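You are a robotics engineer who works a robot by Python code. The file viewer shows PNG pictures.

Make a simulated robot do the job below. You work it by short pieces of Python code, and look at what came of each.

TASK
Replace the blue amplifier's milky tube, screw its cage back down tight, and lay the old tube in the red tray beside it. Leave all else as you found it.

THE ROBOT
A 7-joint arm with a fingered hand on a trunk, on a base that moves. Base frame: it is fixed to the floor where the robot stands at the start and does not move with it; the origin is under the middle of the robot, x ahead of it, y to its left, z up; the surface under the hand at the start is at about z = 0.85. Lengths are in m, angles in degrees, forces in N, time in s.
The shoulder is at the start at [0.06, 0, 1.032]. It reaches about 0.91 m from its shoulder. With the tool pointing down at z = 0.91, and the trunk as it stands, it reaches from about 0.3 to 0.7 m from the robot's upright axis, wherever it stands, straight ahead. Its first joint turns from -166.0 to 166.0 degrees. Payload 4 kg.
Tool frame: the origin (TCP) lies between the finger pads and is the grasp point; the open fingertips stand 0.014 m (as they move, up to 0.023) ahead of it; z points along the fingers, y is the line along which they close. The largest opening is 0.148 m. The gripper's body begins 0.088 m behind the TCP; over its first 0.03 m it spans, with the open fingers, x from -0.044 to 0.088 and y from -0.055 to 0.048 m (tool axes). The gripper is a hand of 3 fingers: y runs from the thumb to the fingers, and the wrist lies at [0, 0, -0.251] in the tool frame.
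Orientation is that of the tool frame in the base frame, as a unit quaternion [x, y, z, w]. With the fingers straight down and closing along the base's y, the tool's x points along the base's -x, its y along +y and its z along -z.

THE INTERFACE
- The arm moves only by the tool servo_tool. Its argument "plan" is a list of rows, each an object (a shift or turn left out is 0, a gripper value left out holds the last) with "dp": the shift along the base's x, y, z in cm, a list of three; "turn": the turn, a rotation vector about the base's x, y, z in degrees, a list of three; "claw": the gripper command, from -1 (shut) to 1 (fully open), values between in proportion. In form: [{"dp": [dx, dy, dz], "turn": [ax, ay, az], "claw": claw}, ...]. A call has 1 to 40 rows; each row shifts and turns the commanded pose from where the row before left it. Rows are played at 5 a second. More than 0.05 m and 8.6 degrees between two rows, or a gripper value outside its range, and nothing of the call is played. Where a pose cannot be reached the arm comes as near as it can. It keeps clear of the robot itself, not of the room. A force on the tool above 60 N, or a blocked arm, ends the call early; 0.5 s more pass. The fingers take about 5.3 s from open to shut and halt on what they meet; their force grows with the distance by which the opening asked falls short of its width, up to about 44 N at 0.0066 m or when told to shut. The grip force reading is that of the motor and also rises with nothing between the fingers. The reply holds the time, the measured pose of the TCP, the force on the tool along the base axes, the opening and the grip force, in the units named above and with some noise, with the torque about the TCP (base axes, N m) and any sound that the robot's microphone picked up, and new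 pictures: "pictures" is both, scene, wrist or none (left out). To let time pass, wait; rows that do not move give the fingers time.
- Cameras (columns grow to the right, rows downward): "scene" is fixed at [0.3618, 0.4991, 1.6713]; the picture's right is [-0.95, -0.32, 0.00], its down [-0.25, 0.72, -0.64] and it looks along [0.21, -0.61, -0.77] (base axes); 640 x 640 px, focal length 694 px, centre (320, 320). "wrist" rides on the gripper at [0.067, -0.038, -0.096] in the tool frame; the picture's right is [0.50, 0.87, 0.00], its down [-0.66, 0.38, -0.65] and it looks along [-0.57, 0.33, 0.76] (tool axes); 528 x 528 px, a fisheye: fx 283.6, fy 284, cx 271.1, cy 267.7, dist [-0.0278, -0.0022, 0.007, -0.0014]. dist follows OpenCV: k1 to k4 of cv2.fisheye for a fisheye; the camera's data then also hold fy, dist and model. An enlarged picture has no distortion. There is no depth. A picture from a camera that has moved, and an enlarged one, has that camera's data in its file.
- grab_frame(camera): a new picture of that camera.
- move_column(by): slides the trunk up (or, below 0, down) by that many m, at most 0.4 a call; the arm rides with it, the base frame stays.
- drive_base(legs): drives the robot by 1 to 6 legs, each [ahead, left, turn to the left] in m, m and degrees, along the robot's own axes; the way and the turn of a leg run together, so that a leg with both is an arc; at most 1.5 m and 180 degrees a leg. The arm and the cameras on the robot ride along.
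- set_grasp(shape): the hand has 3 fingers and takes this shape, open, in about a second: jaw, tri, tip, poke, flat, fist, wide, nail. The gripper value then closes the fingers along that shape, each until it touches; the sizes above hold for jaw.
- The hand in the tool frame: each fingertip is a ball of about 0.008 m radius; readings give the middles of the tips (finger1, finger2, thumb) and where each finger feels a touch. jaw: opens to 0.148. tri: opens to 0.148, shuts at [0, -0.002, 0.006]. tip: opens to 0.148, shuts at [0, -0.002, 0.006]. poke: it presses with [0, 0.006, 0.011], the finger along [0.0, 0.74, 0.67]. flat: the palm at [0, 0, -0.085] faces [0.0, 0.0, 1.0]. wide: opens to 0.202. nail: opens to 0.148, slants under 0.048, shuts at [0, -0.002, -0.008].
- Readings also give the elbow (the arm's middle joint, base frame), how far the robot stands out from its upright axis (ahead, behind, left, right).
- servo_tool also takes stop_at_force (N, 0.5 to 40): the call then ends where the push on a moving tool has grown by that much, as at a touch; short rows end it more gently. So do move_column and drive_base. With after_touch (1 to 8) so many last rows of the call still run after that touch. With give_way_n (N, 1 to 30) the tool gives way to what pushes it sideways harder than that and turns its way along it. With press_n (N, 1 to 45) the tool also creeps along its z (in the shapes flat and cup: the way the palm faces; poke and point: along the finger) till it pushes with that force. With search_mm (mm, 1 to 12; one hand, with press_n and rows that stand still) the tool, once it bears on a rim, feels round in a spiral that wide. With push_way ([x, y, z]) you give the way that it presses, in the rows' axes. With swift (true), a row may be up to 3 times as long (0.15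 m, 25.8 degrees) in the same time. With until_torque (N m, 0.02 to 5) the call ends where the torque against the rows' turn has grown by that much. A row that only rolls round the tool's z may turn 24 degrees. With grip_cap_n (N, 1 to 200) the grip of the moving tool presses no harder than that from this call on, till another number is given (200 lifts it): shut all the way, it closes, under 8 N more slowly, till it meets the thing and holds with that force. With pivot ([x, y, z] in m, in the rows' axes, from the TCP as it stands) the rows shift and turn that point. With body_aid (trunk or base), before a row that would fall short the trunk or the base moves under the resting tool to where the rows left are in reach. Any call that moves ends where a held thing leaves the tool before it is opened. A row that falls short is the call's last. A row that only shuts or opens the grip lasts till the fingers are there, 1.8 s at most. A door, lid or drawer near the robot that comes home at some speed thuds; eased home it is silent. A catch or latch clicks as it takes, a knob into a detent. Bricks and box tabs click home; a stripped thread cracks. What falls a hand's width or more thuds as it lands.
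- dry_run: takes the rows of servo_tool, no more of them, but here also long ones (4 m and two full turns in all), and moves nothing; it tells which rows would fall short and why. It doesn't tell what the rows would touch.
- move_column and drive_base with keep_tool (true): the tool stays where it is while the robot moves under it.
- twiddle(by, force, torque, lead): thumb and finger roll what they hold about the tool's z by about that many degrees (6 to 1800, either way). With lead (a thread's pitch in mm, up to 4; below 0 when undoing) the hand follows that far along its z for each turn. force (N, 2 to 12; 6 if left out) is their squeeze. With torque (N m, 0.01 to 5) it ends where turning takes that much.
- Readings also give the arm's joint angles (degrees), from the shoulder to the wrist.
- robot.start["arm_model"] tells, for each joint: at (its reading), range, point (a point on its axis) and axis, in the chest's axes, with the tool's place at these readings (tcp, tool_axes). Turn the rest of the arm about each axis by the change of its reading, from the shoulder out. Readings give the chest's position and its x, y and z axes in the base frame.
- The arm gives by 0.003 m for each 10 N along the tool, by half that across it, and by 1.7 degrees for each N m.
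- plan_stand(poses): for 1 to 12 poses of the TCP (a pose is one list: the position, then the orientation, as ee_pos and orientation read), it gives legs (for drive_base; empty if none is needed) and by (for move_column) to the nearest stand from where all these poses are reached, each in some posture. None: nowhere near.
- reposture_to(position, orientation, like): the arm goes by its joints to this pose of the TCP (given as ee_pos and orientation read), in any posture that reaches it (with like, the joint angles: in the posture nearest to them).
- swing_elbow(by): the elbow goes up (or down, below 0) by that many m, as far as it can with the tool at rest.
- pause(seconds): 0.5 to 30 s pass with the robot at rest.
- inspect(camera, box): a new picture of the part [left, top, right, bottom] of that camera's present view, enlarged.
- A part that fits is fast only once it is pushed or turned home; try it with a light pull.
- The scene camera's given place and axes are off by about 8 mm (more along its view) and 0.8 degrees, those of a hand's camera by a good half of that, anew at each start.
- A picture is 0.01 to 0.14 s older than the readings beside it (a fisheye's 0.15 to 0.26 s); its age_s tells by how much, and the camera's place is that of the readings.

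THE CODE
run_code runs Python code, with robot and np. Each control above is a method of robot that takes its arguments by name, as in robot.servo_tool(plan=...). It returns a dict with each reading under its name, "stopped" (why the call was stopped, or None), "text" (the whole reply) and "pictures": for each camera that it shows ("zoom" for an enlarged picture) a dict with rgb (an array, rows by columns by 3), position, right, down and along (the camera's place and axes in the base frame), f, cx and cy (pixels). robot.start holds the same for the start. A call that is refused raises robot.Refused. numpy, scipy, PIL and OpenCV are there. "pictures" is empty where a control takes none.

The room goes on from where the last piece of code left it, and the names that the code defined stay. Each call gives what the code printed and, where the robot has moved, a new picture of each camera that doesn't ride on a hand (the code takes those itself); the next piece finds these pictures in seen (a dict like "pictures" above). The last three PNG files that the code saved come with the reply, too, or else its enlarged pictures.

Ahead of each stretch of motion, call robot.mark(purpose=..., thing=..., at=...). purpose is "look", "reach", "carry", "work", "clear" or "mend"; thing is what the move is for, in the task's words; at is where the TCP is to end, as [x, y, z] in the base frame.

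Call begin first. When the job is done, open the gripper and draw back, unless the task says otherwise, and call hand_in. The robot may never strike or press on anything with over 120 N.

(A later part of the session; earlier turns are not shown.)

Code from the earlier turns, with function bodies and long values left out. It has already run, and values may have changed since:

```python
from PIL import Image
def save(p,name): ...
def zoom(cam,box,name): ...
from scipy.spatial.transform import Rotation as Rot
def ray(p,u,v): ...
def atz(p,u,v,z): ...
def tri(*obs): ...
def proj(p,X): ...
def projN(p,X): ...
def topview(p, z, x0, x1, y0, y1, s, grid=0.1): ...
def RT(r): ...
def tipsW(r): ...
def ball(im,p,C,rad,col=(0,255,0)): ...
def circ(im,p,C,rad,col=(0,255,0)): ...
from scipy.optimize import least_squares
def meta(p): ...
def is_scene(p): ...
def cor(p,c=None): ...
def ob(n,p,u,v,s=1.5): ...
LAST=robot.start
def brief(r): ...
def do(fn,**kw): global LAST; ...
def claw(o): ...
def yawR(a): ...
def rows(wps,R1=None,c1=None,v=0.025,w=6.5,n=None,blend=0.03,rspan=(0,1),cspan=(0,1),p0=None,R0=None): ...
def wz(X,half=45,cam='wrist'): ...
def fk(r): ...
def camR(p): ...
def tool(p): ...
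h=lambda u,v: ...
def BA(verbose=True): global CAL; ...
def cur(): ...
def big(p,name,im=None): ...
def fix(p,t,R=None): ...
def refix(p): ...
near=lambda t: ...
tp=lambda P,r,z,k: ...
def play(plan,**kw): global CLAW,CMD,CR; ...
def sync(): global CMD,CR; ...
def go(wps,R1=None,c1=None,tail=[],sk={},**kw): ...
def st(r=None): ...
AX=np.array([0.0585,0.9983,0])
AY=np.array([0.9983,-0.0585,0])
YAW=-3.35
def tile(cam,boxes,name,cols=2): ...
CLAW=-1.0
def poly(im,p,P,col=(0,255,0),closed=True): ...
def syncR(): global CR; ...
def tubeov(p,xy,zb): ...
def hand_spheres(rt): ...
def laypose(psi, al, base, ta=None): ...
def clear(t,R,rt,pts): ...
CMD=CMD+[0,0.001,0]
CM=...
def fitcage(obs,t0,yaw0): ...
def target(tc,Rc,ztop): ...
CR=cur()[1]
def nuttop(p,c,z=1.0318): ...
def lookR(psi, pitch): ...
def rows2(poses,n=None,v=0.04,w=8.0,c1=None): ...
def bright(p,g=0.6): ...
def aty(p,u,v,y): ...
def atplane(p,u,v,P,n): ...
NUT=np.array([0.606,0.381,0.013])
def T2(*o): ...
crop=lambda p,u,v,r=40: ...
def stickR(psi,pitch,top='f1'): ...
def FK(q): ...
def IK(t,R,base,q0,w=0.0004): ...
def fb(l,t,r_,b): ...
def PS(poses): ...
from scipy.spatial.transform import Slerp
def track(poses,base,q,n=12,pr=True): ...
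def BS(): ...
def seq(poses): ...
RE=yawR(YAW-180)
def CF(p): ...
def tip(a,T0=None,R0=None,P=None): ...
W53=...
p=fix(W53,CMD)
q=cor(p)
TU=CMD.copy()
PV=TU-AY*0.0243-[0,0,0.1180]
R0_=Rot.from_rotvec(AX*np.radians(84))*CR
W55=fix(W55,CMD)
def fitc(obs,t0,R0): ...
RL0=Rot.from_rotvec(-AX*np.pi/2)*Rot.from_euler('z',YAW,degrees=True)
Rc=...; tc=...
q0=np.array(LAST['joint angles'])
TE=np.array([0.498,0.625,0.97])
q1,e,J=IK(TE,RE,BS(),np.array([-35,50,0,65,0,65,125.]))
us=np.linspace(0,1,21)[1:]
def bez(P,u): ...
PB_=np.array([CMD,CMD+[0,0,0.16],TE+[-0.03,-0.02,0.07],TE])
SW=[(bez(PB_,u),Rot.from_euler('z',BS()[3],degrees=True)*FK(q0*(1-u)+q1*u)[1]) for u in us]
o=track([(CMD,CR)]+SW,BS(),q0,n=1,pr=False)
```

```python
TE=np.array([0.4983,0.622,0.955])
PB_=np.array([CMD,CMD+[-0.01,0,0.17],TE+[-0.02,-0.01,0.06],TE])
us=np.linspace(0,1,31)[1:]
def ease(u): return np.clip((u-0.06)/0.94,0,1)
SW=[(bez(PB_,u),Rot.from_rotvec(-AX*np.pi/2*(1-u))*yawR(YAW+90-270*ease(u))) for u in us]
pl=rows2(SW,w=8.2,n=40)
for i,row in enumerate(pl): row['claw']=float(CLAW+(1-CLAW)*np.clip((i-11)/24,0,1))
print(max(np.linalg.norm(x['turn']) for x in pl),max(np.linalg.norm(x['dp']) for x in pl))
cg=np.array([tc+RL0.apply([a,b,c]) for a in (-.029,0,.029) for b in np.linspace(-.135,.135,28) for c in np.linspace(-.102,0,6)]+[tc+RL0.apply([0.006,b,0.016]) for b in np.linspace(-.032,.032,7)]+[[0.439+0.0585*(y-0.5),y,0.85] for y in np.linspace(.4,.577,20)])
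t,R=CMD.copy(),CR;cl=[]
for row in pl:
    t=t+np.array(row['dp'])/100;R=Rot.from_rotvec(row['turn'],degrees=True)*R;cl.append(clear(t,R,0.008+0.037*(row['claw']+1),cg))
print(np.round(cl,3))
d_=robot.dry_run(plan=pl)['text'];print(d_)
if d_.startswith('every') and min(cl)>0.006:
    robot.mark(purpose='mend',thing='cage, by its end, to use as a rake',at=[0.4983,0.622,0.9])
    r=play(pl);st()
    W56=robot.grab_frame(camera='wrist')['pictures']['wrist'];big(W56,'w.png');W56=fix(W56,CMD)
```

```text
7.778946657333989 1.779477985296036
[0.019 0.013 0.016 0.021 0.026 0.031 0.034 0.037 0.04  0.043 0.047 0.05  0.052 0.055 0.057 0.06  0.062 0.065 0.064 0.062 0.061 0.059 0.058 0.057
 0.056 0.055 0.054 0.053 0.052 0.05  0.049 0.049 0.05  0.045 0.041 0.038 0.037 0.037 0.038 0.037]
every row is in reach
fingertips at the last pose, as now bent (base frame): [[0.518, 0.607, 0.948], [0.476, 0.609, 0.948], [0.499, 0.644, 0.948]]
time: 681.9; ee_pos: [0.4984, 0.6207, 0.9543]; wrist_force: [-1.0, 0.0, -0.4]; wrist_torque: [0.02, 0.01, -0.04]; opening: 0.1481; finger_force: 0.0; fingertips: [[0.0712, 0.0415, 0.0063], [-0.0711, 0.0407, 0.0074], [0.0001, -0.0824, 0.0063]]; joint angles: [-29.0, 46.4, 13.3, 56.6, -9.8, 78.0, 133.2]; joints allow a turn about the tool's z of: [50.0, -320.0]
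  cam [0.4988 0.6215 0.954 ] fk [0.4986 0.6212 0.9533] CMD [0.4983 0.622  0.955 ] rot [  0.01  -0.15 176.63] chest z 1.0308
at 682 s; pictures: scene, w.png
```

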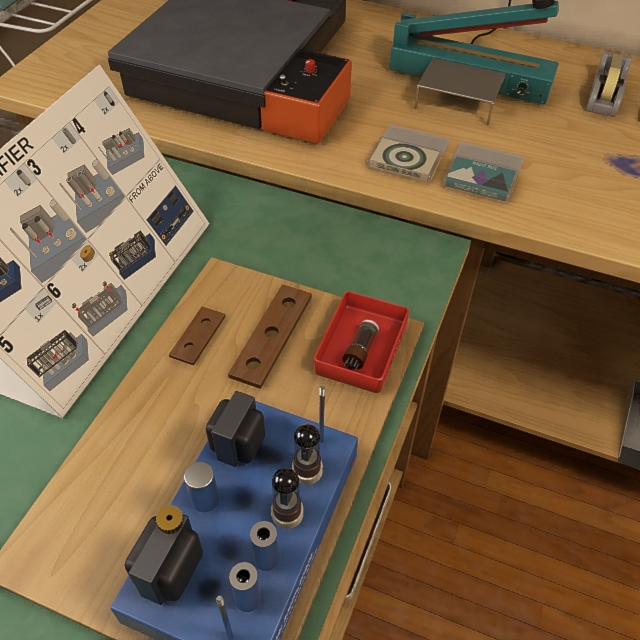

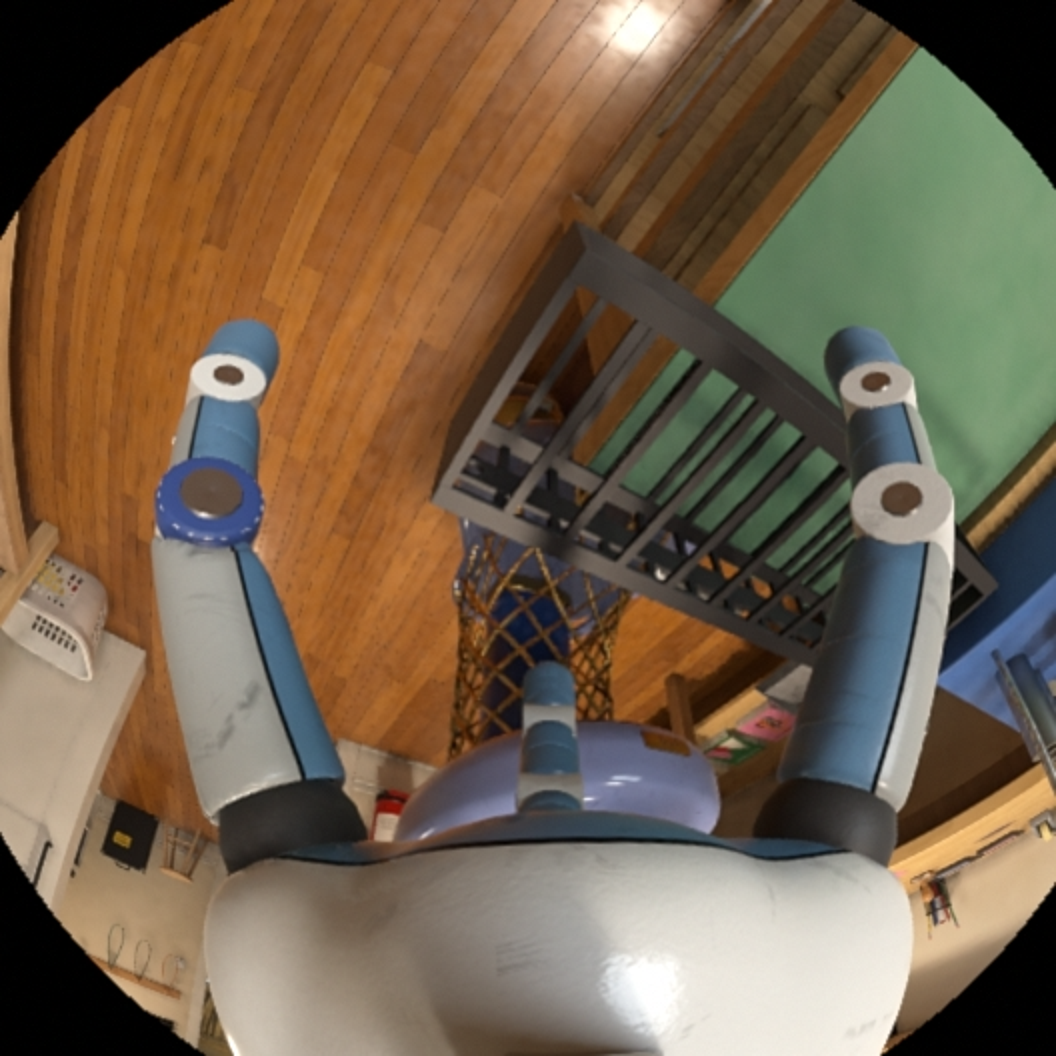

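```python
q=cor(W56);c1_=atz(q,*h(578,222),.908);c2_=atz(q,*h(432,503),.908);c3_=atz(q,*h(999,590),.908);print(c1_,c2_,c3_)
TG=(c1_+c2_)/2-AX*0.0205;TG[2]=0.900;print(TG)
if np.linalg.norm(TG[:2]-TE[:2])<0.008:
    r=go([TG],v=0.014,sk=dict(stop_at_force=3));print(r['stopped'])
    if not r['stopped']:
        r=play([{'claw':-1},{},{},{},{},{},{},{}],grip_cap_n=12);st()
        W57=robot.grab_frame(camera='wrist')['pictures']['wrist'];big(W57,'w.png');W57=fix(W57,CMD)
```

```text
[0.5546 0.6437 0.908 ] [0.4496 0.6436 0.908 ] [0.5311 0.3724 0.908 ]
[0.5009 0.6232 0.9   ]
None
time: 691.1; ee_pos: [0.5013, 0.6204, 0.9012]; wrist_force: [0.6, 0.5, -0.6]; mean force: [0.06, -0.25, -0.23]; wrist_torque: [0.01, 0.07, 0.11]; opening: 0.0883; finger_force: 12.3; fingertips: [[0.0442, 0.0211, 0.0047], [-0.0557, 0.0269, 0.0069], [0.0001, -0.047, 0.0061]]; touch: [[0.0478, 0.027, -0.0133], [-0.0516, 0.026, 0.0032], -]; joint angles: [-29.0, 48.9, 12.5, 61.6, -9.9, 70.5, 133.3]; joints allow a turn about the tool's z of: [50.0, -330.0]
  cam [0.5013 0.6219 0.901 ] fk [0.4999 0.6221 0.8992] CMD [0.5009 0.6232 0.9   ] rot [  0.07  -0.16 176.92] chest z 1.0307
at 691 s; pictures: scene, w.png
```

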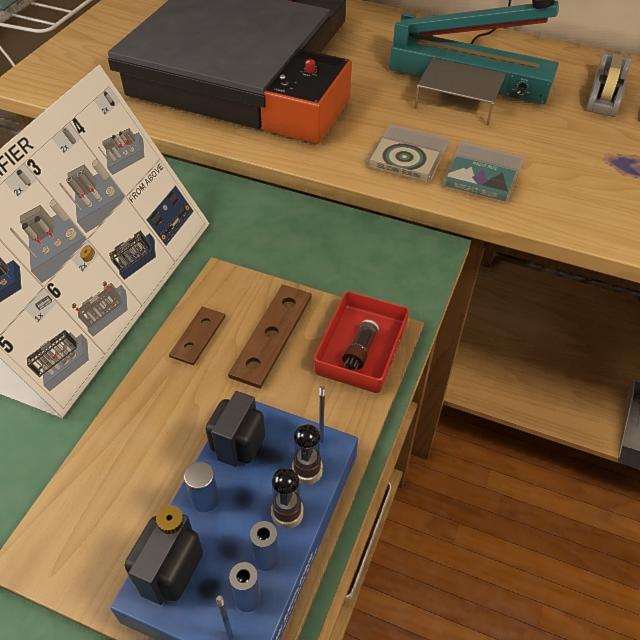

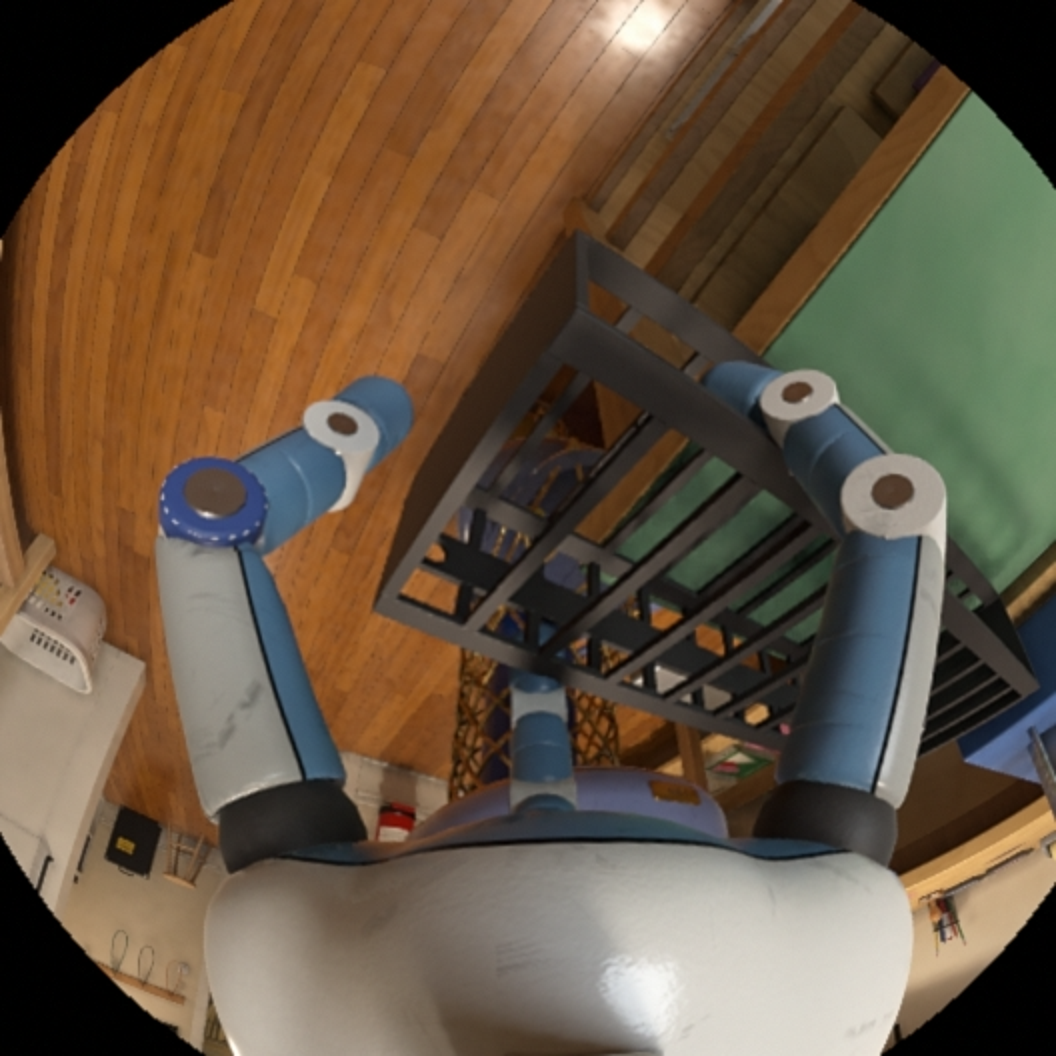

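```python
r=play([{'claw':-1},{},{},{},{},{}],grip_cap_n=26);st()
W57=robot.grab_frame(camera='wrist')['pictures']['wrist'];big(W57,'w.png');W57=fix(W57,CMD)
```

```text
time: 694.5; ee_pos: [0.5015, 0.6206, 0.901]; wrist_force: [1.1, -0.2, -0.4]; mean force: [0.19, -0.23, 0.12]; wrist_torque: [0.05, 0.04, 0.08]; opening: 0.0776; finger_force: 26.0; fingertips: [[0.04, 0.0139, 0.0033], [-0.0544, 0.0229, 0.0068], [0.0003, -0.0368, 0.0045]]; touch: [[0.0473, 0.0224, -0.0154], [-0.0515, 0.0233, -0.0002], [-0.0012, -0.0316, 0.0039]]; joint angles: [-28.9, 48.8, 12.6, 61.7, -9.9, 70.3, 133.2]; joints allow a turn about the tool's z of: [50.0, -330.0]
  cam [0.5014 0.6221 0.9007] fk [0.5004 0.6225 0.8998] CMD [0.5009 0.6232 0.9   ] rot [ -0.05  -0.34 176.98] chest z 1.0307
at 695 s; pictures: scene, w.png
```

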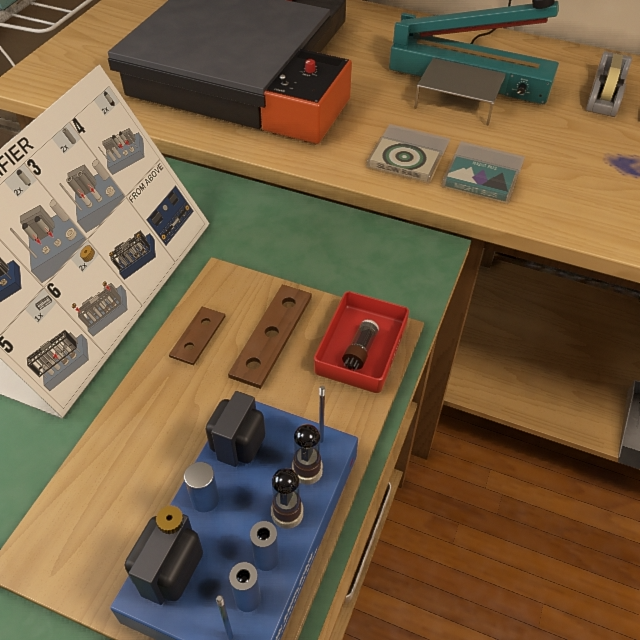

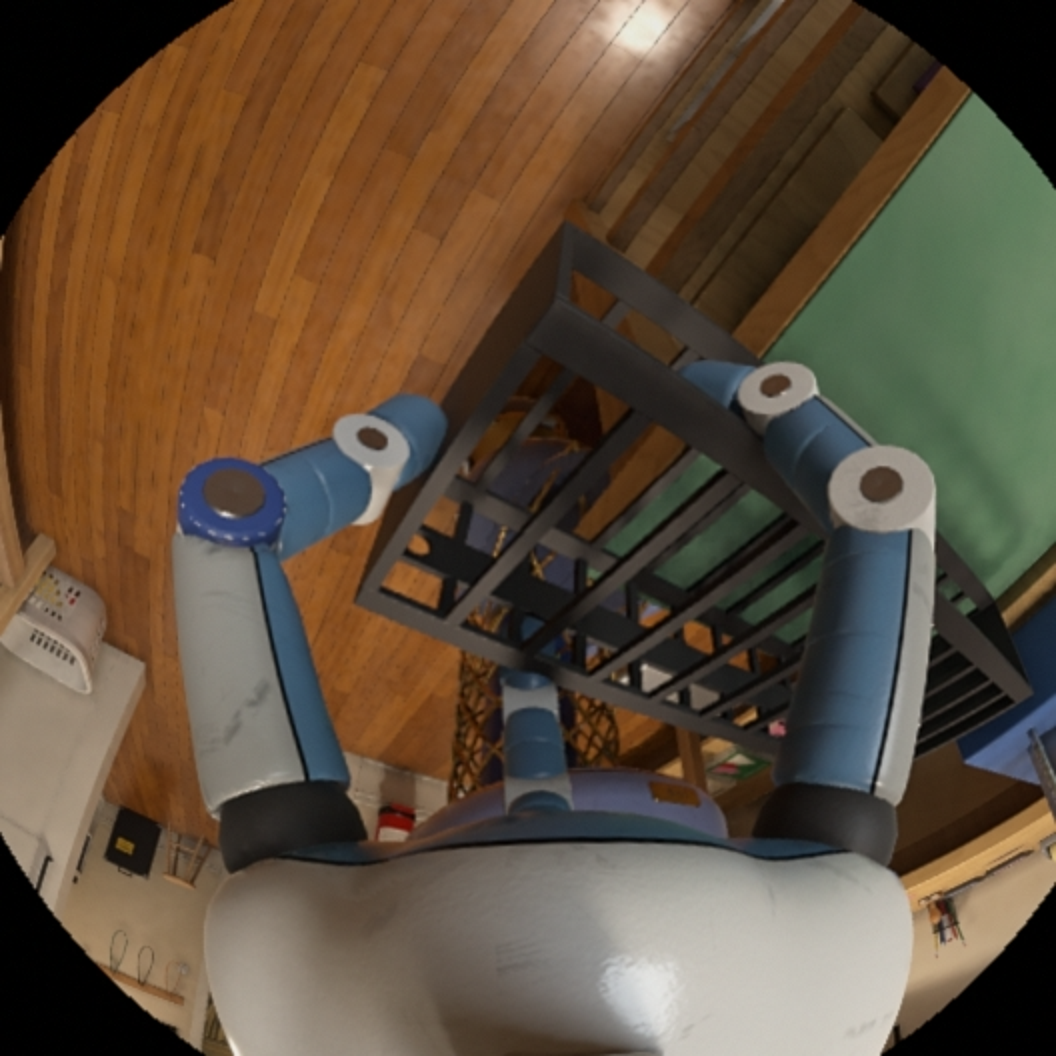

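```python
r=play([{'claw':-1},{},{},{}],grip_cap_n=40);st()
robot.mark(purpose='mend',thing='cage: carry it down to the floor as a rake',at=[0.27,0.45,0.055])
r=play([{'dp':[0,0,a]} for a in (.2,.4,.5,.5,.4,.2)]+[{}]*5);st()
W58=robot.grab_frame(camera='wrist')['pictures']['wrist'];big(W58,'w.png');W58=fix(W58,CMD)
```

```text
time: 695.8; ee_pos: [0.5011, 0.621, 0.9001]; wrist_force: [1.0, 0.0, -0.6]; mean force: [0.17, 0.19, 0.13]; wrist_torque: [0.32, -0.04, -0.02]; opening: 0.0601; finger_force: 39.8; fingertips: [[0.0242, 0.0057, -0.0013], [-0.0466, 0.0125, 0.0065], [-0.0003, -0.0297, 0.0025]]; touch: [[0.0434, 0.0238, -0.0482], [-0.0486, 0.0177, -0.0037], [-0.001, -0.0251, 0.0032]]; joint angles: [-28.7, 48.5, 12.7, 62.3, -9.7, 69.6, 133.2]; joints allow a turn about the tool's z of: [50.0, -330.0]
  cam [0.5011 0.6226 0.8995] fk [0.5005 0.6229 0.8997] CMD [0.5009 0.6232 0.9   ] rot [ -0.15  -0.79 176.77] chest z 1.0307
time: 699.2; ee_pos: [0.5016, 0.6208, 0.9205]; wrist_force: [-0.1, -0.3, -3.0]; mean force: [-0.1, -0.02, -3.17]; wrist_torque: [0.32, -0.05, 0.03]; opening: 0.0596; finger_force: 39.8; fingertips: [[0.0296, 0.0051, 0.0025], [-0.0457, 0.0132, 0.0075], [-0.0003, -0.0297, 0.0025]]; touch: [[0.0437, 0.0227, -0.0489], [-0.0468, 0.0166, -0.0027], [-0.0008, -0.0251, 0.0033]]; joint angles: [-29.2, 47.8, 12.4, 59.7, -9.6, 73.2, 133.1]; joints allow a turn about the tool's z of: [50.0, -330.0]
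  cam [0.5011 0.6216 0.9201] fk [0.5008 0.6226 0.9208] CMD [0.5009 0.6232 0.922 ] rot [ -0.17  -0.01 176.81] chest z 1.0307
at 699 s; pictures: scene, w.png
```

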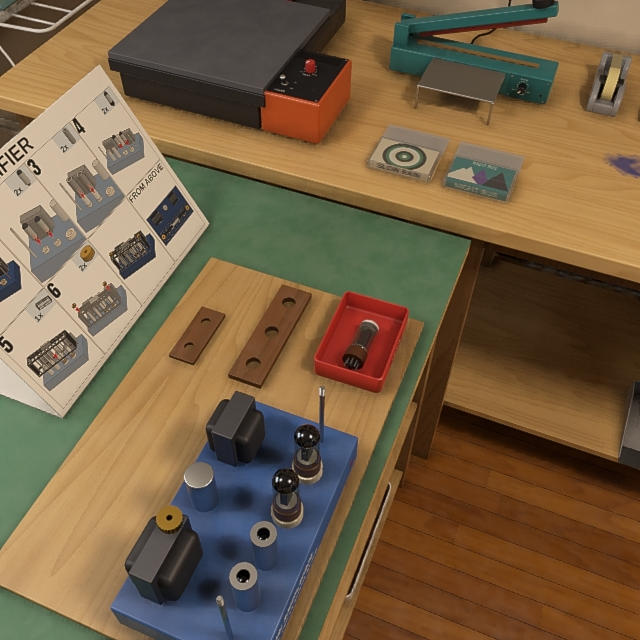

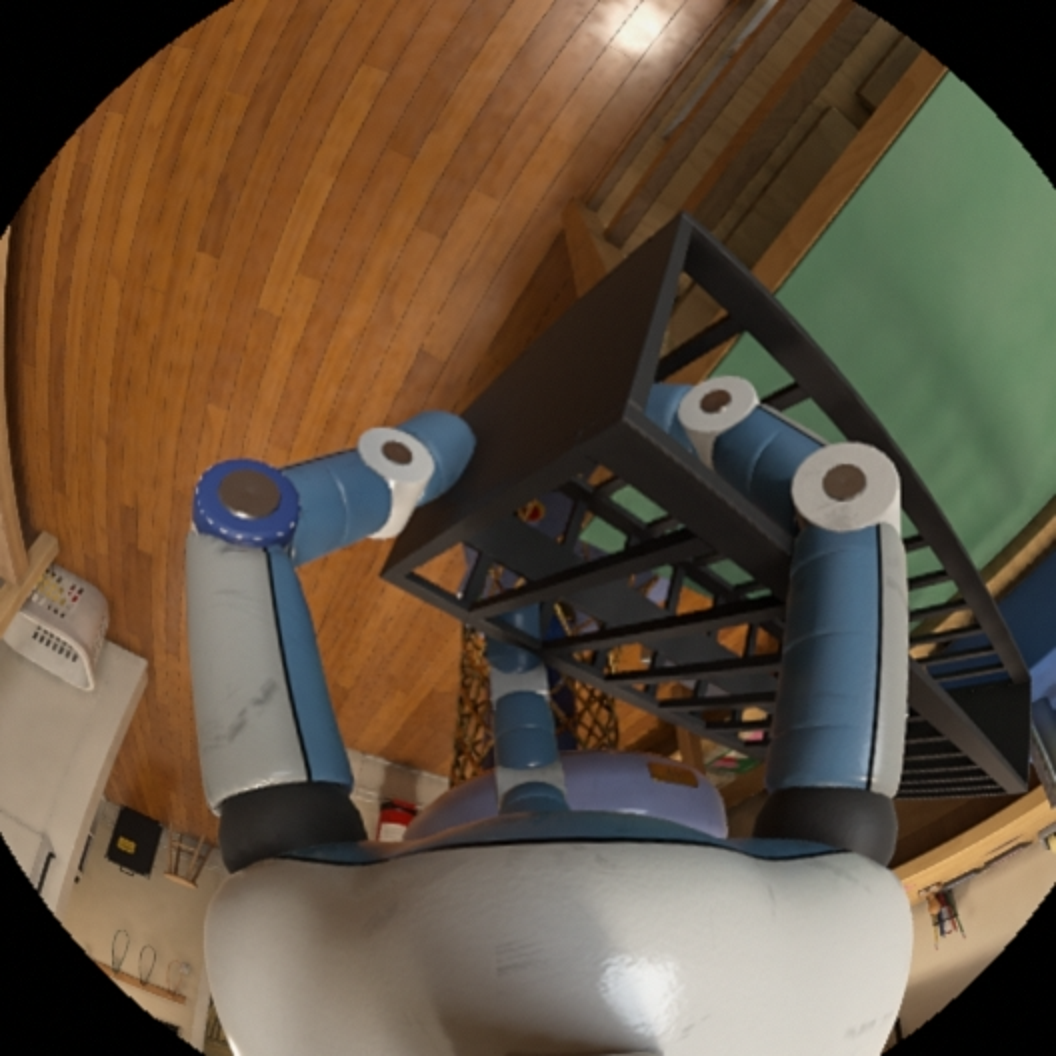

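```python
o58=[('bBf',W58,*h(684,212),.7),('bBt',W58,*h(623,418),.7),('tBt',W58,*h(381,576),.7),('bAf',W58,*h(1031,680),1),('bAt',W58,*h(1028,795),1)]
tc2,Rc2=fitc(o58,[0.45,0.51,0.89],RL0)
for n_,v in CM.items(): print(n_,tc2+Rc2.apply(v))
Rh=Rot.from_matrix(tool(W58)[0])
tin=Rh.inv().apply(tc2-CMD);Rin=Rh.inv()*Rc2
print(tin,Rin.as_matrix().round(3))
for T_ in LAST['touch']: print(Rin.inv().apply(np.array(T_)-tin))
r=do('pause',seconds=3);st()
W59=robot.grab_frame(camera='wrist')['pictures']['wrist']
d=np.abs(W59['rgb'].astype(int)-W58['rgb']).clip(0,85)*3;Image.fromarray(d.astype('uint8')).save('d.png')
```

```text
cage [0.4473 0.5184 0.9017] [ -5.5  -26.15  -6.55] res [ 0.8  0.2 -0.5 -0.3 -0.   0.5  0.3 -0.3 -0.6 -0.3]
hA [0.4248 0.3983 0.9067]
hB [0.4697 0.6386 0.8967]
tAf [0.4351 0.3824 0.8813]
tAt [0.4099 0.3893 0.9331]
tBf [0.4846 0.6476 0.8703]
tBt [0.4594 0.6545 0.9221]
bAf [0.5249 0.3676 0.9269]
bBf [0.5744 0.6327 0.9159]
bBt [0.5492 0.6396 0.9677]
bAt [0.4997 0.3744 0.9787]
[-0.0478  0.1075  0.0202] [[-0.438  0.128 -0.89 ]
 [-0.094 -0.991 -0.097]
 [-0.894  0.041  0.446]]
[ 0.0297  0.093  -0.104 ]
[ 0.0286  0.0893 -0.0023]
[ 0.007   0.1368 -0.0365]
time: 702.2; ee_pos: [0.5016, 0.6209, 0.9204]; wrist_force: [-0.2, -0.8, -1.6]; mean force: [0.01, 0.02, -2.95]; wrist_torque: [0.31, -0.08, 0.0]; opening: 0.0596; finger_force: 40.3; fingertips: [[0.0304, 0.0043, 0.0019], [-0.0457, 0.0132, 0.0075], [-0.0003, -0.0297, 0.0025]]; touch: [[0.0438, 0.0229, -0.0486], [-0.0462, 0.0166, -0.0031], [-0.0012, -0.0247, 0.0029]]; joint angles: [-29.2, 47.8, 12.4, 59.7, -9.6, 73.2, 133.1]
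  cam [0.501  0.6217 0.9201] fk [0.5008 0.6226 0.9208] CMD [0.5009 0.6232 0.922 ] rot [ -0.17   0.   176.81] chest z 1.0307
at 702 s; pictures: scene, d.png
```

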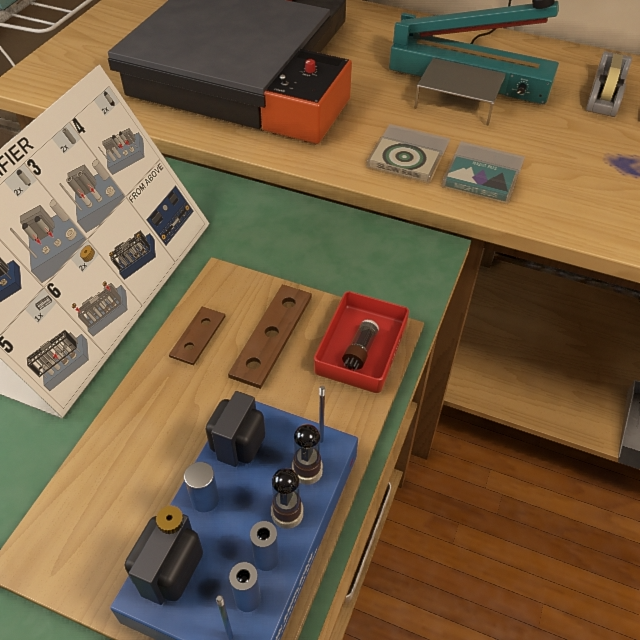

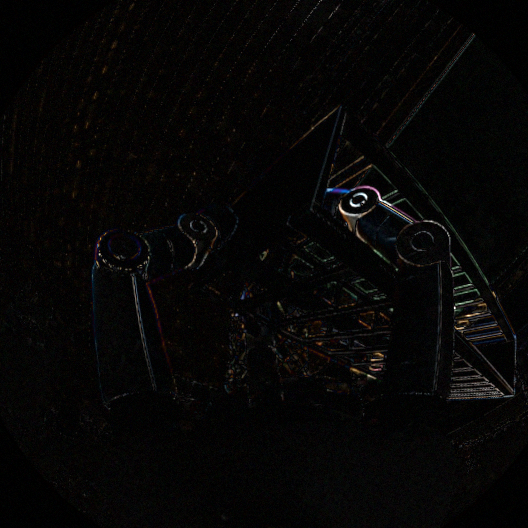

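```python
E0=np.array([0.459,0.39,0]);ZV=np.array([0,0,1.])
def ds(P): P=np.asarray(P)-E0;return P@AY,P@AX
def cageR(th):  # on its side, far end (A) inward, turned by th toward -y
    return Rot.from_euler('z',90-th,degrees=True)*RL0
def handpose(tc_,Rc_):
    R=Rc_*Rin.inv();return tc_-R.apply(tin),R
def fence(C,th,gap=0.006,ca=0.025):
    # C: point of the cage's top face, ca from its far end
    R=cageR(th);t=np.r_[C[:2],gap+0.029]-R.apply([0,-0.135+ca,0]);return handpose(t,R)
HS=np.vstack([hand_spheres(0.05),[[0,0,-0.251,0.052]]])
def wall(z): return np.where(z>0.37,-0.032,0.0)
def margins(t,R,J=None):
    C=t+R.apply(HS[:,:3]);rad=HS[:,3]
    if J is not None:
        u=np.linspace(0,1,8)[:,None];C=np.vstack([C,J[5]*(1-u)+J[3]*u]);rad=np.r_[rad,np.linspace(0.05,0.065,8)]
    d,s=ds(C);return (wall(C[:,2]+rad)-d-rad).min(),(C[:,2]-rad).min(),(C[:,0]-rad)[C[:,2]<0.33].min()
print(cageR(0).as_matrix().round(2),ds(NUT))
BF=np.array([-0.14,0.42,0.60,0]);q=np.array([-20,80,0,70,0,30,40.])
N=np.array(NUT,float);path=[]
while ds(N)[0]>-0.10:
    for th in np.arange(58,-1,-0.5):
        n_=-AX*np.cos(np.radians(th))-AY*np.sin(np.radians(th));t,R=fence(N-n_*0.009,th)
        if margins(t,R)[0]>0.008: break
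    path.append((N.copy(),th,t,R));N=N+n_*0.01
for N,th,t,R in path[::4]+path[-1:]:
    q,e,J=IK(t,R,BF,q,w=0.002);print(N.round(3),th,t.round(3),q.round(0),round(e,2),np.round(margins(t,R,J),3),J[3].round(2))
```

```text
[[-0.   -1.   -0.06]
 [-0.    0.06 -1.  ]
 [ 1.   -0.   -0.  ]] (np.float64(0.14727659999999998), np.float64(-0.0003852000000000099))
[0.606 0.381 0.013] 1.0 [0.389 0.448 0.042] [-24.  95. -13.  61. -13.  40.  32.] 0.0 [0.009 0.006 0.311] [0.23 0.55 0.54]
[0.603 0.341 0.013] 1.5 [0.386 0.41  0.042] [-21.  94. -14.  64. -14.  37.  30.] 0.0 [0.009 0.006 0.308] [0.24 0.53 0.54]
[0.599 0.301 0.013] 2.0 [0.383 0.372 0.042] [-17.  93. -15.  67. -15.  33.  28.] 0.0 [0.009 0.006 0.305] [0.24 0.51 0.55]
[0.595 0.261 0.013] 2.5 [0.38  0.334 0.042] [-14.  93. -16.  69. -16.  31.  26.] 0.0 [0.009 0.006 0.302] [0.25 0.49 0.55]
[0.591 0.222 0.013] 3.0 [0.376 0.296 0.042] [-10.  93. -17.  69. -17.  29.  24.] 0.0 [0.009 0.006 0.299] [0.25 0.47 0.55]
[0.587 0.182 0.013] 4.0 [0.373 0.26  0.042] [ -6.  93. -17.  69. -17.  28.  22.] 0.0 [0.008 0.006 0.295] [0.25 0.44 0.55]
[0.581 0.142 0.013] 4.5 [0.369 0.222 0.042] [ -1.  93. -18.  69. -18.  26.  19.] 0.0 [0.009 0.006 0.291] [0.25 0.42 0.55]
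[0.576 0.103 0.013] 6.0 [0.365 0.188 0.042] [  3.  94. -18.  66. -18.  27.  17.] 0.0 [0.008 0.006 0.287] [0.25 0.39 0.54]
[0.569 0.063 0.013] 7.0 [0.36  0.152 0.042] [  8.  94. -18.  64. -19.  27.  14.] 0.0 [0.009 0.006 0.282] [0.25 0.36 0.54]
[0.561 0.024 0.013] 9.0 [0.355 0.12  0.042] [ 12.  95. -18.  60. -19.  29.  12.] 0.0 [0.008 0.006 0.278] [0.24 0.34 0.53]
[ 0.552 -0.015  0.013] 11.0 [0.35  0.089 0.042] [ 16.  97. -17.  56. -19.  31.   9.] 0.0 [0.008 0.006 0.273] [0.23 0.32 0.53]
[ 0.542 -0.054  0.013] 13.0 [0.343 0.057 0.042] [ 21.  98. -17.  51. -18.  33.   7.] 0.0 [0.009 0.006 0.267] [0.22 0.29 0.52]
[ 0.53  -0.092  0.013] 15.5 [0.336 0.027 0.042] [ 25. 101. -16.  44. -18.  37.   4.] 0.0 [0.01  0.006 0.261] [0.21 0.27 0.5 ]
[ 0.516 -0.129  0.013] 18.5 [ 0.329 -0.     0.042] [ 30. 105. -16.  34. -17.  43.   2.] 0.0 [0.01  0.006 0.255] [0.19 0.25 0.48]
[ 0.5   -0.166  0.013] 22.0 [ 0.321 -0.026  0.042] [ 35. 114. -15.  13. -16.  54.  -1.] 0.16 [0.01  0.006 0.249] [0.15 0.24 0.43]
[ 0.482 -0.202  0.013] 26.0 [ 0.313 -0.049  0.042] [ 38. 114. -14.  13. -17.  54.   0.] 1.3 [0.009 0.006 0.243] [0.15 0.23 0.43]
[ 0.461 -0.236  0.013] 30.5 [ 0.305 -0.071  0.042] [ 40. 113. -12.  13. -18.  54.   2.] 2.46 [0.009 0.006 0.237] [0.14 0.22 0.44]
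[ 0.438 -0.268  0.013] 35.5 [ 0.297 -0.09   0.042] [ 42. 113. -10.  13. -20.  55.   5.] 3.64 [0.008 0.006 0.228] [0.13 0.21 0.44]
[ 0.412 -0.299  0.013] 40.5 [ 0.287 -0.109  0.042] [ 45. 112.  -8.  13. -22.  55.   7.] 4.73 [0.01  0.006 0.226] [0.13 0.21 0.44]
[ 0.383 -0.326  0.013] 46.5 [ 0.279 -0.125  0.042] [ 47. 112.  -5.  13. -25.  56.  11.] 5.93 [0.01  0.006 0.223] [0.12 0.2  0.44]
[ 0.352 -0.351  0.013] 53.0 [ 0.27  -0.138  0.042] [ 49. 111.  -2.  13. -27.  57.  15.] 7.12 [0.01  0.006 0.22 ] [0.12 0.19 0.45]
[ 0.317 -0.372  0.013] 58.0 [ 0.255 -0.153  0.042] [ 51. 111.   0.  13. -29.  58.  17.] 7.83 [0.02  0.006 0.21 ] [0.11 0.19 0.45]
[ 0.317 -0.372  0.013] 58.0 [ 0.255 -0.153  0.042] [ 51. 111.   2.  13. -31.  58.  18.] 7.83 [0.02  0.006 0.21 ] [0.11 0.19 0.45]
at 702 s; pictures: none, as the robot has not moved
```

```python
def corners(t,R):
    return np.array([t+R.apply(tin+Rin.apply(v)) for n_,v in CM.items() if n_[0]!='h']+[t+R.apply(tin+Rin.apply([0,b,0.016])) for b in (-.032,.032)])
r=do('drive_base',legs=[[-0.085,0.10,0]]);print(r['stopped'],r['robot x, y, heading']);syncR()
R60=cageR(60)*Rin.inv();T60=np.array([0.225,0.55,0.93])
pl=rows([CMD+[-0.08,-0.02,0.015],T60],R1=R60,p0=CMD,R0=CR,v=0.02,w=4,rspan=(0.15,1))
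t,R=CMD.copy(),CR
for i,row in enumerate(pl):
    t=t+np.array(row['dp'])/100;R=Rot.from_rotvec(row['turn'],degrees=True)*R;C=corners(t,R)
    if i%3==0 or i==len(pl)-1: print(t.round(3),'depth',ds(C)[0].max().round(3),'zmin',C[:,2].min().round(3),'xmin',C[:,0].min().round(3))
d_=robot.dry_run(plan=pl)['text'];print(d_)
if d_.startswith('every') and not r['stopped']:
    r=play(pl);st()
    W60=robot.grab_frame(camera='wrist')['pictures']['wrist'];big(W60,'w.png');W60=fix(W60,CMD)
```

```text
None [-0.1298, 0.387, -0.3]
[0.414 0.722 0.921] depth 0.009 zmin 0.869 xmin 0.324
[0.386 0.715 0.926] depth -0.019 zmin 0.874 xmin 0.295
[0.335 0.695 0.934] depth -0.07 zmin 0.884 xmin 0.276
[0.299 0.651 0.934] depth -0.066 zmin 0.887 xmin 0.251
[0.266 0.606 0.932] depth -0.063 zmin 0.89 xmin 0.217
[0.236 0.564 0.931] depth -0.065 zmin 0.893 xmin 0.188
[0.225 0.55  0.93 ] depth -0.067 zmin 0.894 xmin 0.178
every row is in reach
fingertips at the last pose, as now bent (base frame): [[0.249, 0.561, 0.916], [0.195, 0.515, 0.944], [0.208, 0.575, 0.932]]
time: 708.9; ee_pos: [0.2238, 0.5495, 0.9315]; wrist_force: [-0.3, 0.8, -2.9]; wrist_torque: [0.27, 0.13, -0.01]; opening: 0.059; finger_force: 40.5; fingertips: [[0.0301, 0.0063, 0.002], [-0.0457, 0.0139, 0.0076], [-0.0003, -0.0297, 0.0025]]; touch: [[0.0439, 0.0228, -0.048], [-0.0456, 0.0174, -0.0028], [-0.0014, -0.0239, 0.0035]]; joint angles: [-10.7, 25.4, 21.9, 103.6, -4.4, 78.9, 90.6]; joints allow a turn about the tool's z of: [90.0, -320.0]
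  cam [0.2239 0.5508 0.9312] fk [0.2235 0.5502 0.93  ] CMD [0.225 0.55  0.93 ] rot [ -35.03   -2.84 -143.27] chest z 1.0308
at 709 s; pictures: scene, w.png
```

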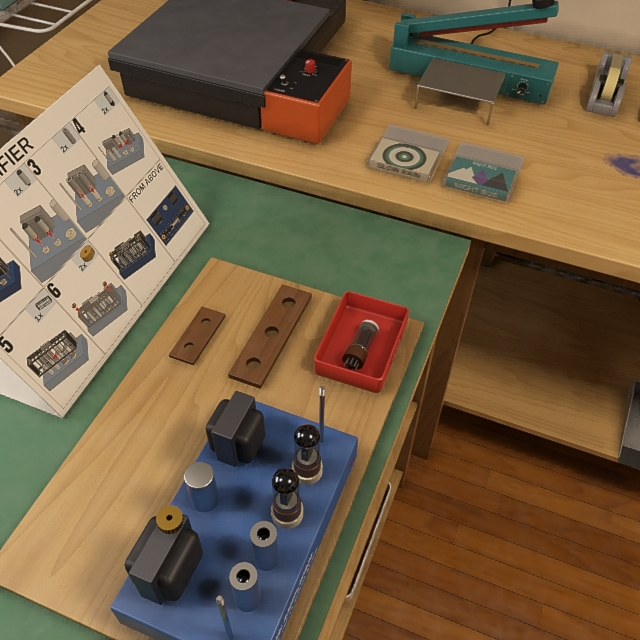

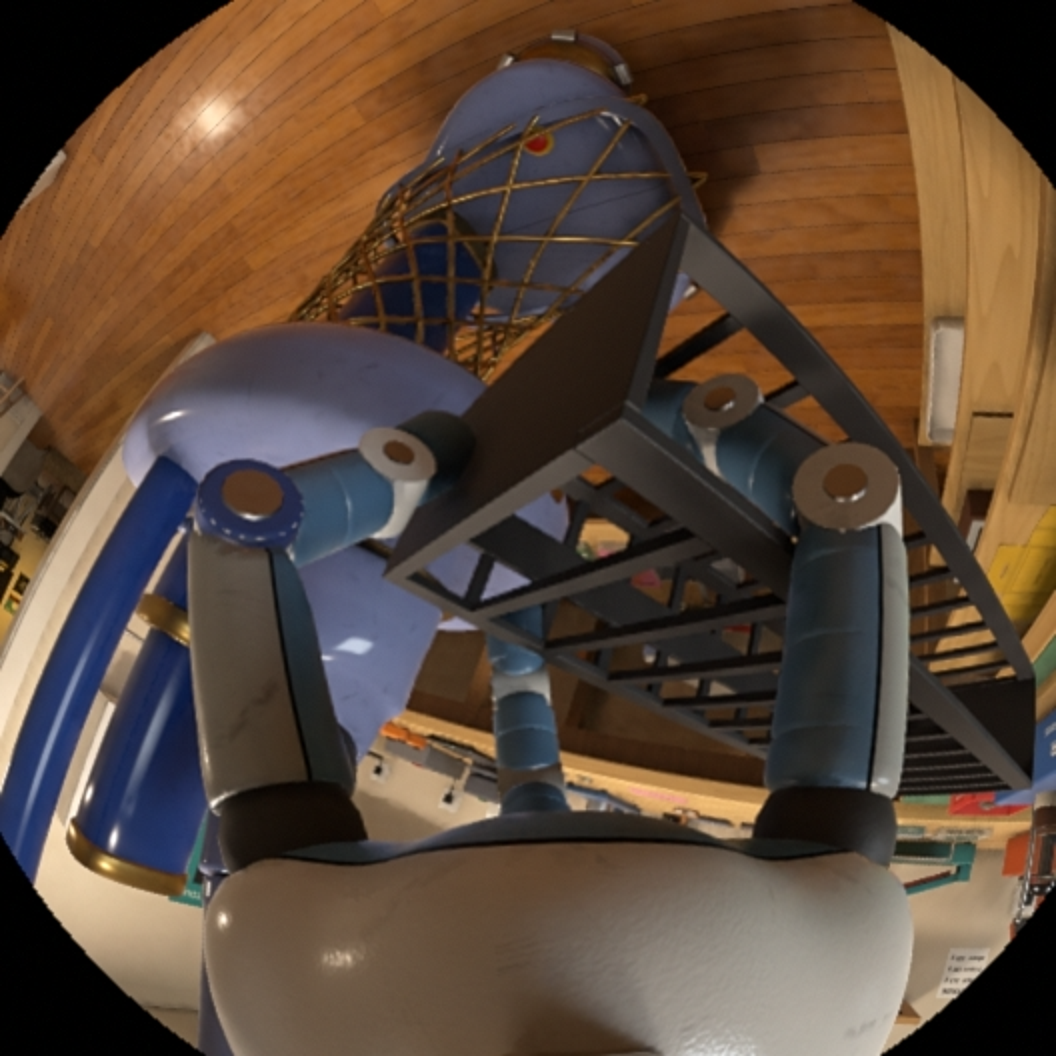

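```python
r=do('move_column',by=-0.4);print(r['stopped']);sync();CR=R60
TF=np.array([0.245,0.50,0.058])
pl=rows([TF],p0=CMD,R0=CR,v=0.032)
d_=robot.dry_run(plan=pl)['text'];print(d_)
if d_.startswith('every') and not r['stopped']:
    r=play(pl);st()
W61=robot.grab_frame(camera='wrist')['pictures']['wrist'];big(W61,'w.png',bright(W61));W61=fix(W61,CMD)
```

```text
None
every row is in reach
fingertips at the last pose, as now bent (base frame): [[0.27, 0.51, 0.042], [0.216, 0.463, 0.07], [0.228, 0.525, 0.057]]
time: 719.1; ee_pos: [0.2441, 0.4981, 0.0573]; wrist_force: [0.4, -0.3, -3.9]; wrist_torque: [0.29, 0.14, 0.0]; opening: 0.0595; finger_force: 40.1; fingertips: [[0.0301, 0.0063, 0.002], [-0.0457, 0.0139, 0.0076], [-0.0003, -0.0297, 0.0025]]; touch: [[0.0433, 0.0232, -0.049], [-0.0454, 0.0183, -0.0035], [-0.0015, -0.0241, 0.0033]]; joint angles: [-13.5, 91.7, 9.9, 75.5, -19.5, 41.3, 89.4]; joints allow a turn about the tool's z of: [130.0, -280.0]
  cam [0.2447 0.4992 0.0572] fk [0.2444 0.4993 0.0566] CMD [0.245 0.5   0.058] rot [ -35.     -2.78 -143.22] chest z 0.6305
at 719 s; pictures: scene, w.png
```

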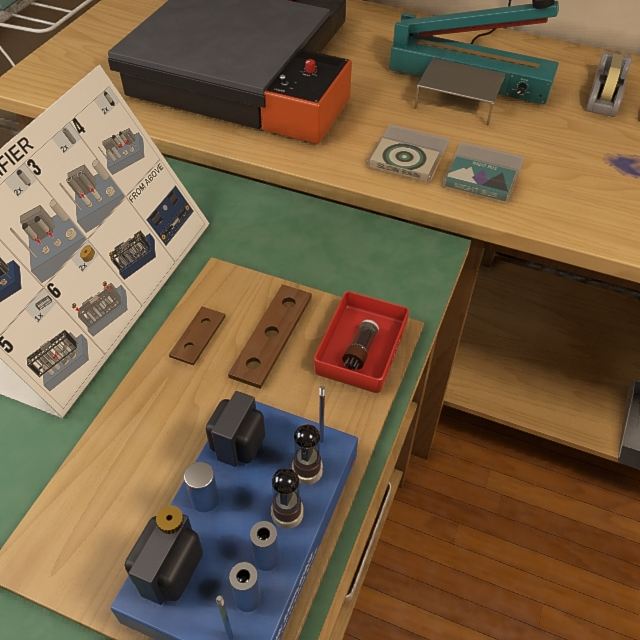

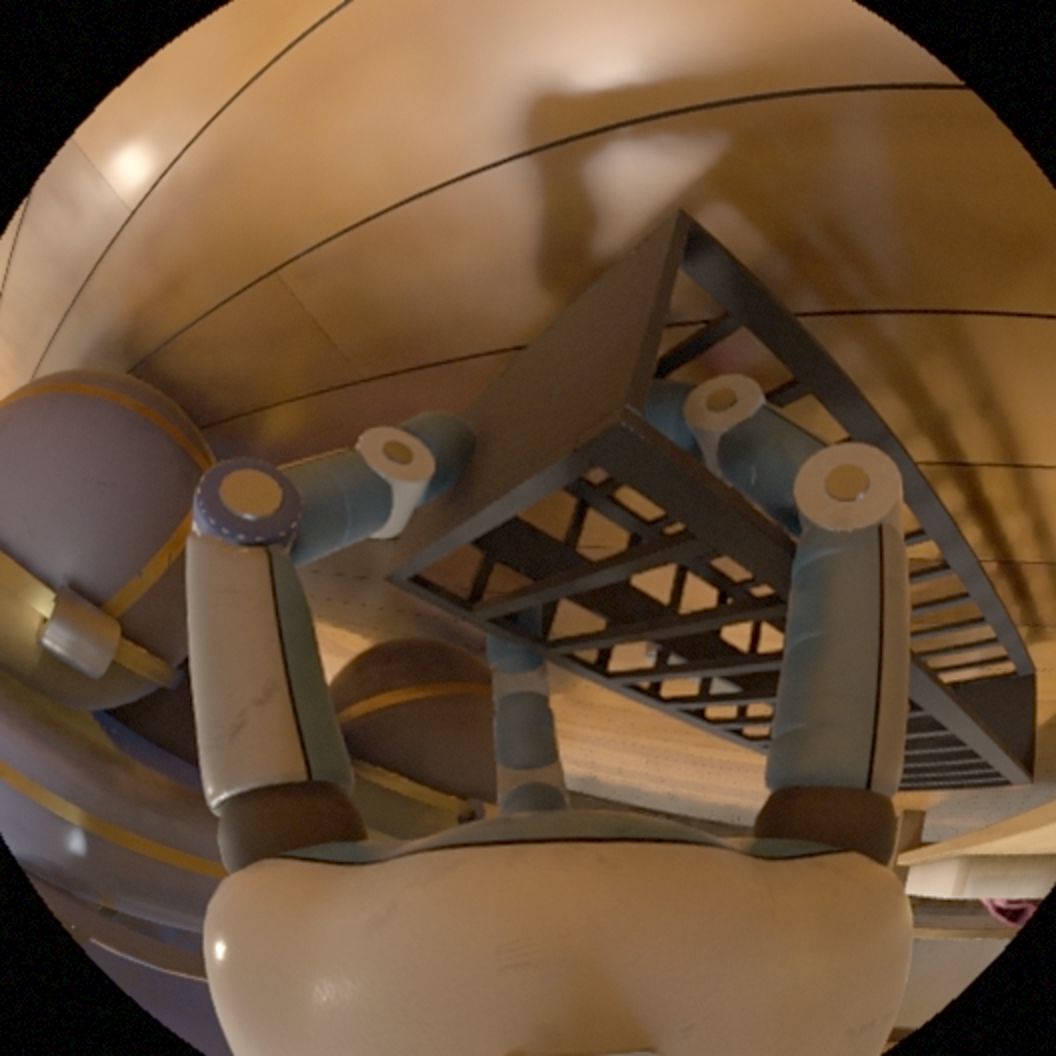

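```python
BX=[[320,85,365,130],[290,185,335,230],[170,265,215,310],[448,325,528,405]]
zs=tile('wrist',BX,'t.png',2)
im=np.array(Image.open('t.png')).astype(float);Image.fromarray((255*(im/255)**0.55).astype('uint8')).save('t.png')
```

```text
at 719 s; pictures: t.png
```

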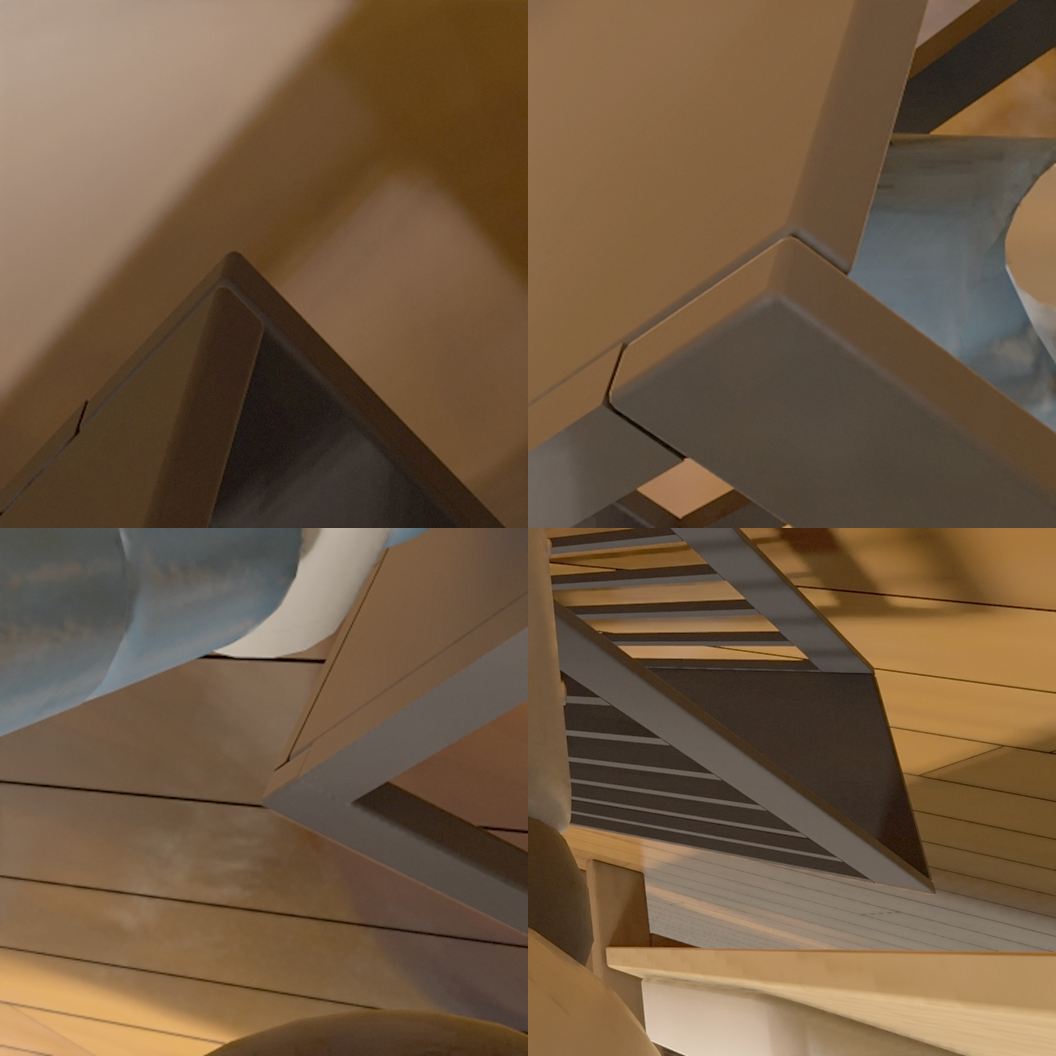

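```python
def refit(o):
    global tin,Rin
    # fit in the tool frame, free of pose noise
    ob=[(n_,fix(p,np.zeros(3),Rot.identity()),u,v,s) for n_,p,u,v,s in o]
    tin,Rin=fitc(ob,tin,Rin)
refit([('bBf',zs[0],232,249,3),('bBt',zs[1],773-528,298,3),('tBt',zs[2],262,804-528,3),('bAf',zs[3],875-528,668-528,2),('bAt',zs[3],936-528,893-528,2)])
t,R=cur();print(corners(t,R))
print('sag of wrist',(R*CR.inv()).as_rotvec(degrees=True))
nd=lambda th:-AX*np.cos(np.radians(th))-AY*np.sin(np.radians(th))
def DS(d,s): return E0+AY*d+AX*s
G_=0.007
pA=(np.r_[CMD[:2],fence(DS(0,0),60,G_)[0][2]],fence(DS(0,0),60,G_)[1])
pB=fence(DS(0.085,0.022),3,G_,0.0)
pC=fence(DS(0.166,0.020),3,G_,0.0)
print(pA[0],pB[0],pC[0])
S=Slerp([0,1],Rot.concatenate([pA[1],pB[1]]))
for u in np.linspace(0,1,6):
    t=pA[0]*(1-u)+pB[0]*u;C=corners(t,S(u));d,s=ds(C);print(t.round(3),'dmax',d.max().round(3),'s',s[[0,4,5]].round(3),np.round(margins(t,S(u)),3),C[:8,2].min().round(4),C[:8,2].max().round(4))
d,s=ds(corners(*pC));print(d.round(3),s.round(3),margins(*pC),'leg',ds([0.463,0.53,0]))
print(robot.dry_run(plan=seq([pA,pB,pC]))['text'])
```

```text
cage [-0.045   0.1082  0.0213] [ 0.83  0.4  -1.11] res [ 0.9  0.3 -0.6 -0.2 -0.2  0.2 -0.5 -1.4  0.4  0.5]
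[[0.3217 0.2622 0.0155]
 [0.3218 0.2608 0.0735]
 [0.1982 0.5023 0.0216]
 [0.1983 0.5009 0.0795]
 [0.4122 0.3087 0.0164]
 [0.2887 0.5488 0.0225]
 [0.2889 0.5474 0.0805]
 [0.4123 0.3073 0.0744]
 [0.2604 0.3458 0.0467]
 [0.2311 0.4027 0.0481]]
sag of wrist [ 0.0996 -0.1469 -0.0298]
[0.245  0.5    0.0428] [0.3043 0.4744 0.0428] [0.385  0.4676 0.0428]
[0.245 0.5   0.043] dmax -0.043 s [-0.137 -0.086  0.148] [0.067 0.006 0.202] 0.007 0.065
[0.257 0.495 0.043] dmax 0.001 s [-0.119 -0.052  0.151] [0.067 0.006 0.203] 0.007 0.065
[0.269 0.49  0.043] dmax 0.038 s [-0.093 -0.012  0.151] [0.07  0.006 0.206] 0.007 0.065
[0.281 0.485 0.043] dmax 0.065 s [-0.06   0.032  0.149] [0.077 0.006 0.21 ] 0.007 0.065
[0.292 0.479 0.043] dmax 0.083 s [-0.021  0.078  0.145] [0.085 0.006 0.217] 0.007 0.065
[0.304 0.474 0.043] dmax 0.09 s [0.022 0.124 0.138] [0.095 0.006 0.226] 0.007 0.065
[ 0.166  0.166 -0.104 -0.104  0.171 -0.098 -0.098  0.171  0.062 -0.002] [0.02  0.02  0.034 0.034 0.122 0.136 0.136 0.122 0.009 0.013] (np.float64(0.014010634022609124), np.float64(0.006384653381413601), np.float64(0.30698531476353264)) leg (np.float64(-0.004196799999999998), np.float64(0.139996))
every row is in reach
fingertips at the last pose, as now bent (base frame): [[0.391, 0.493, 0.026], [0.399, 0.423, 0.055], [0.355, 0.467, 0.042]]
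at 719 s; pictures: scene
```

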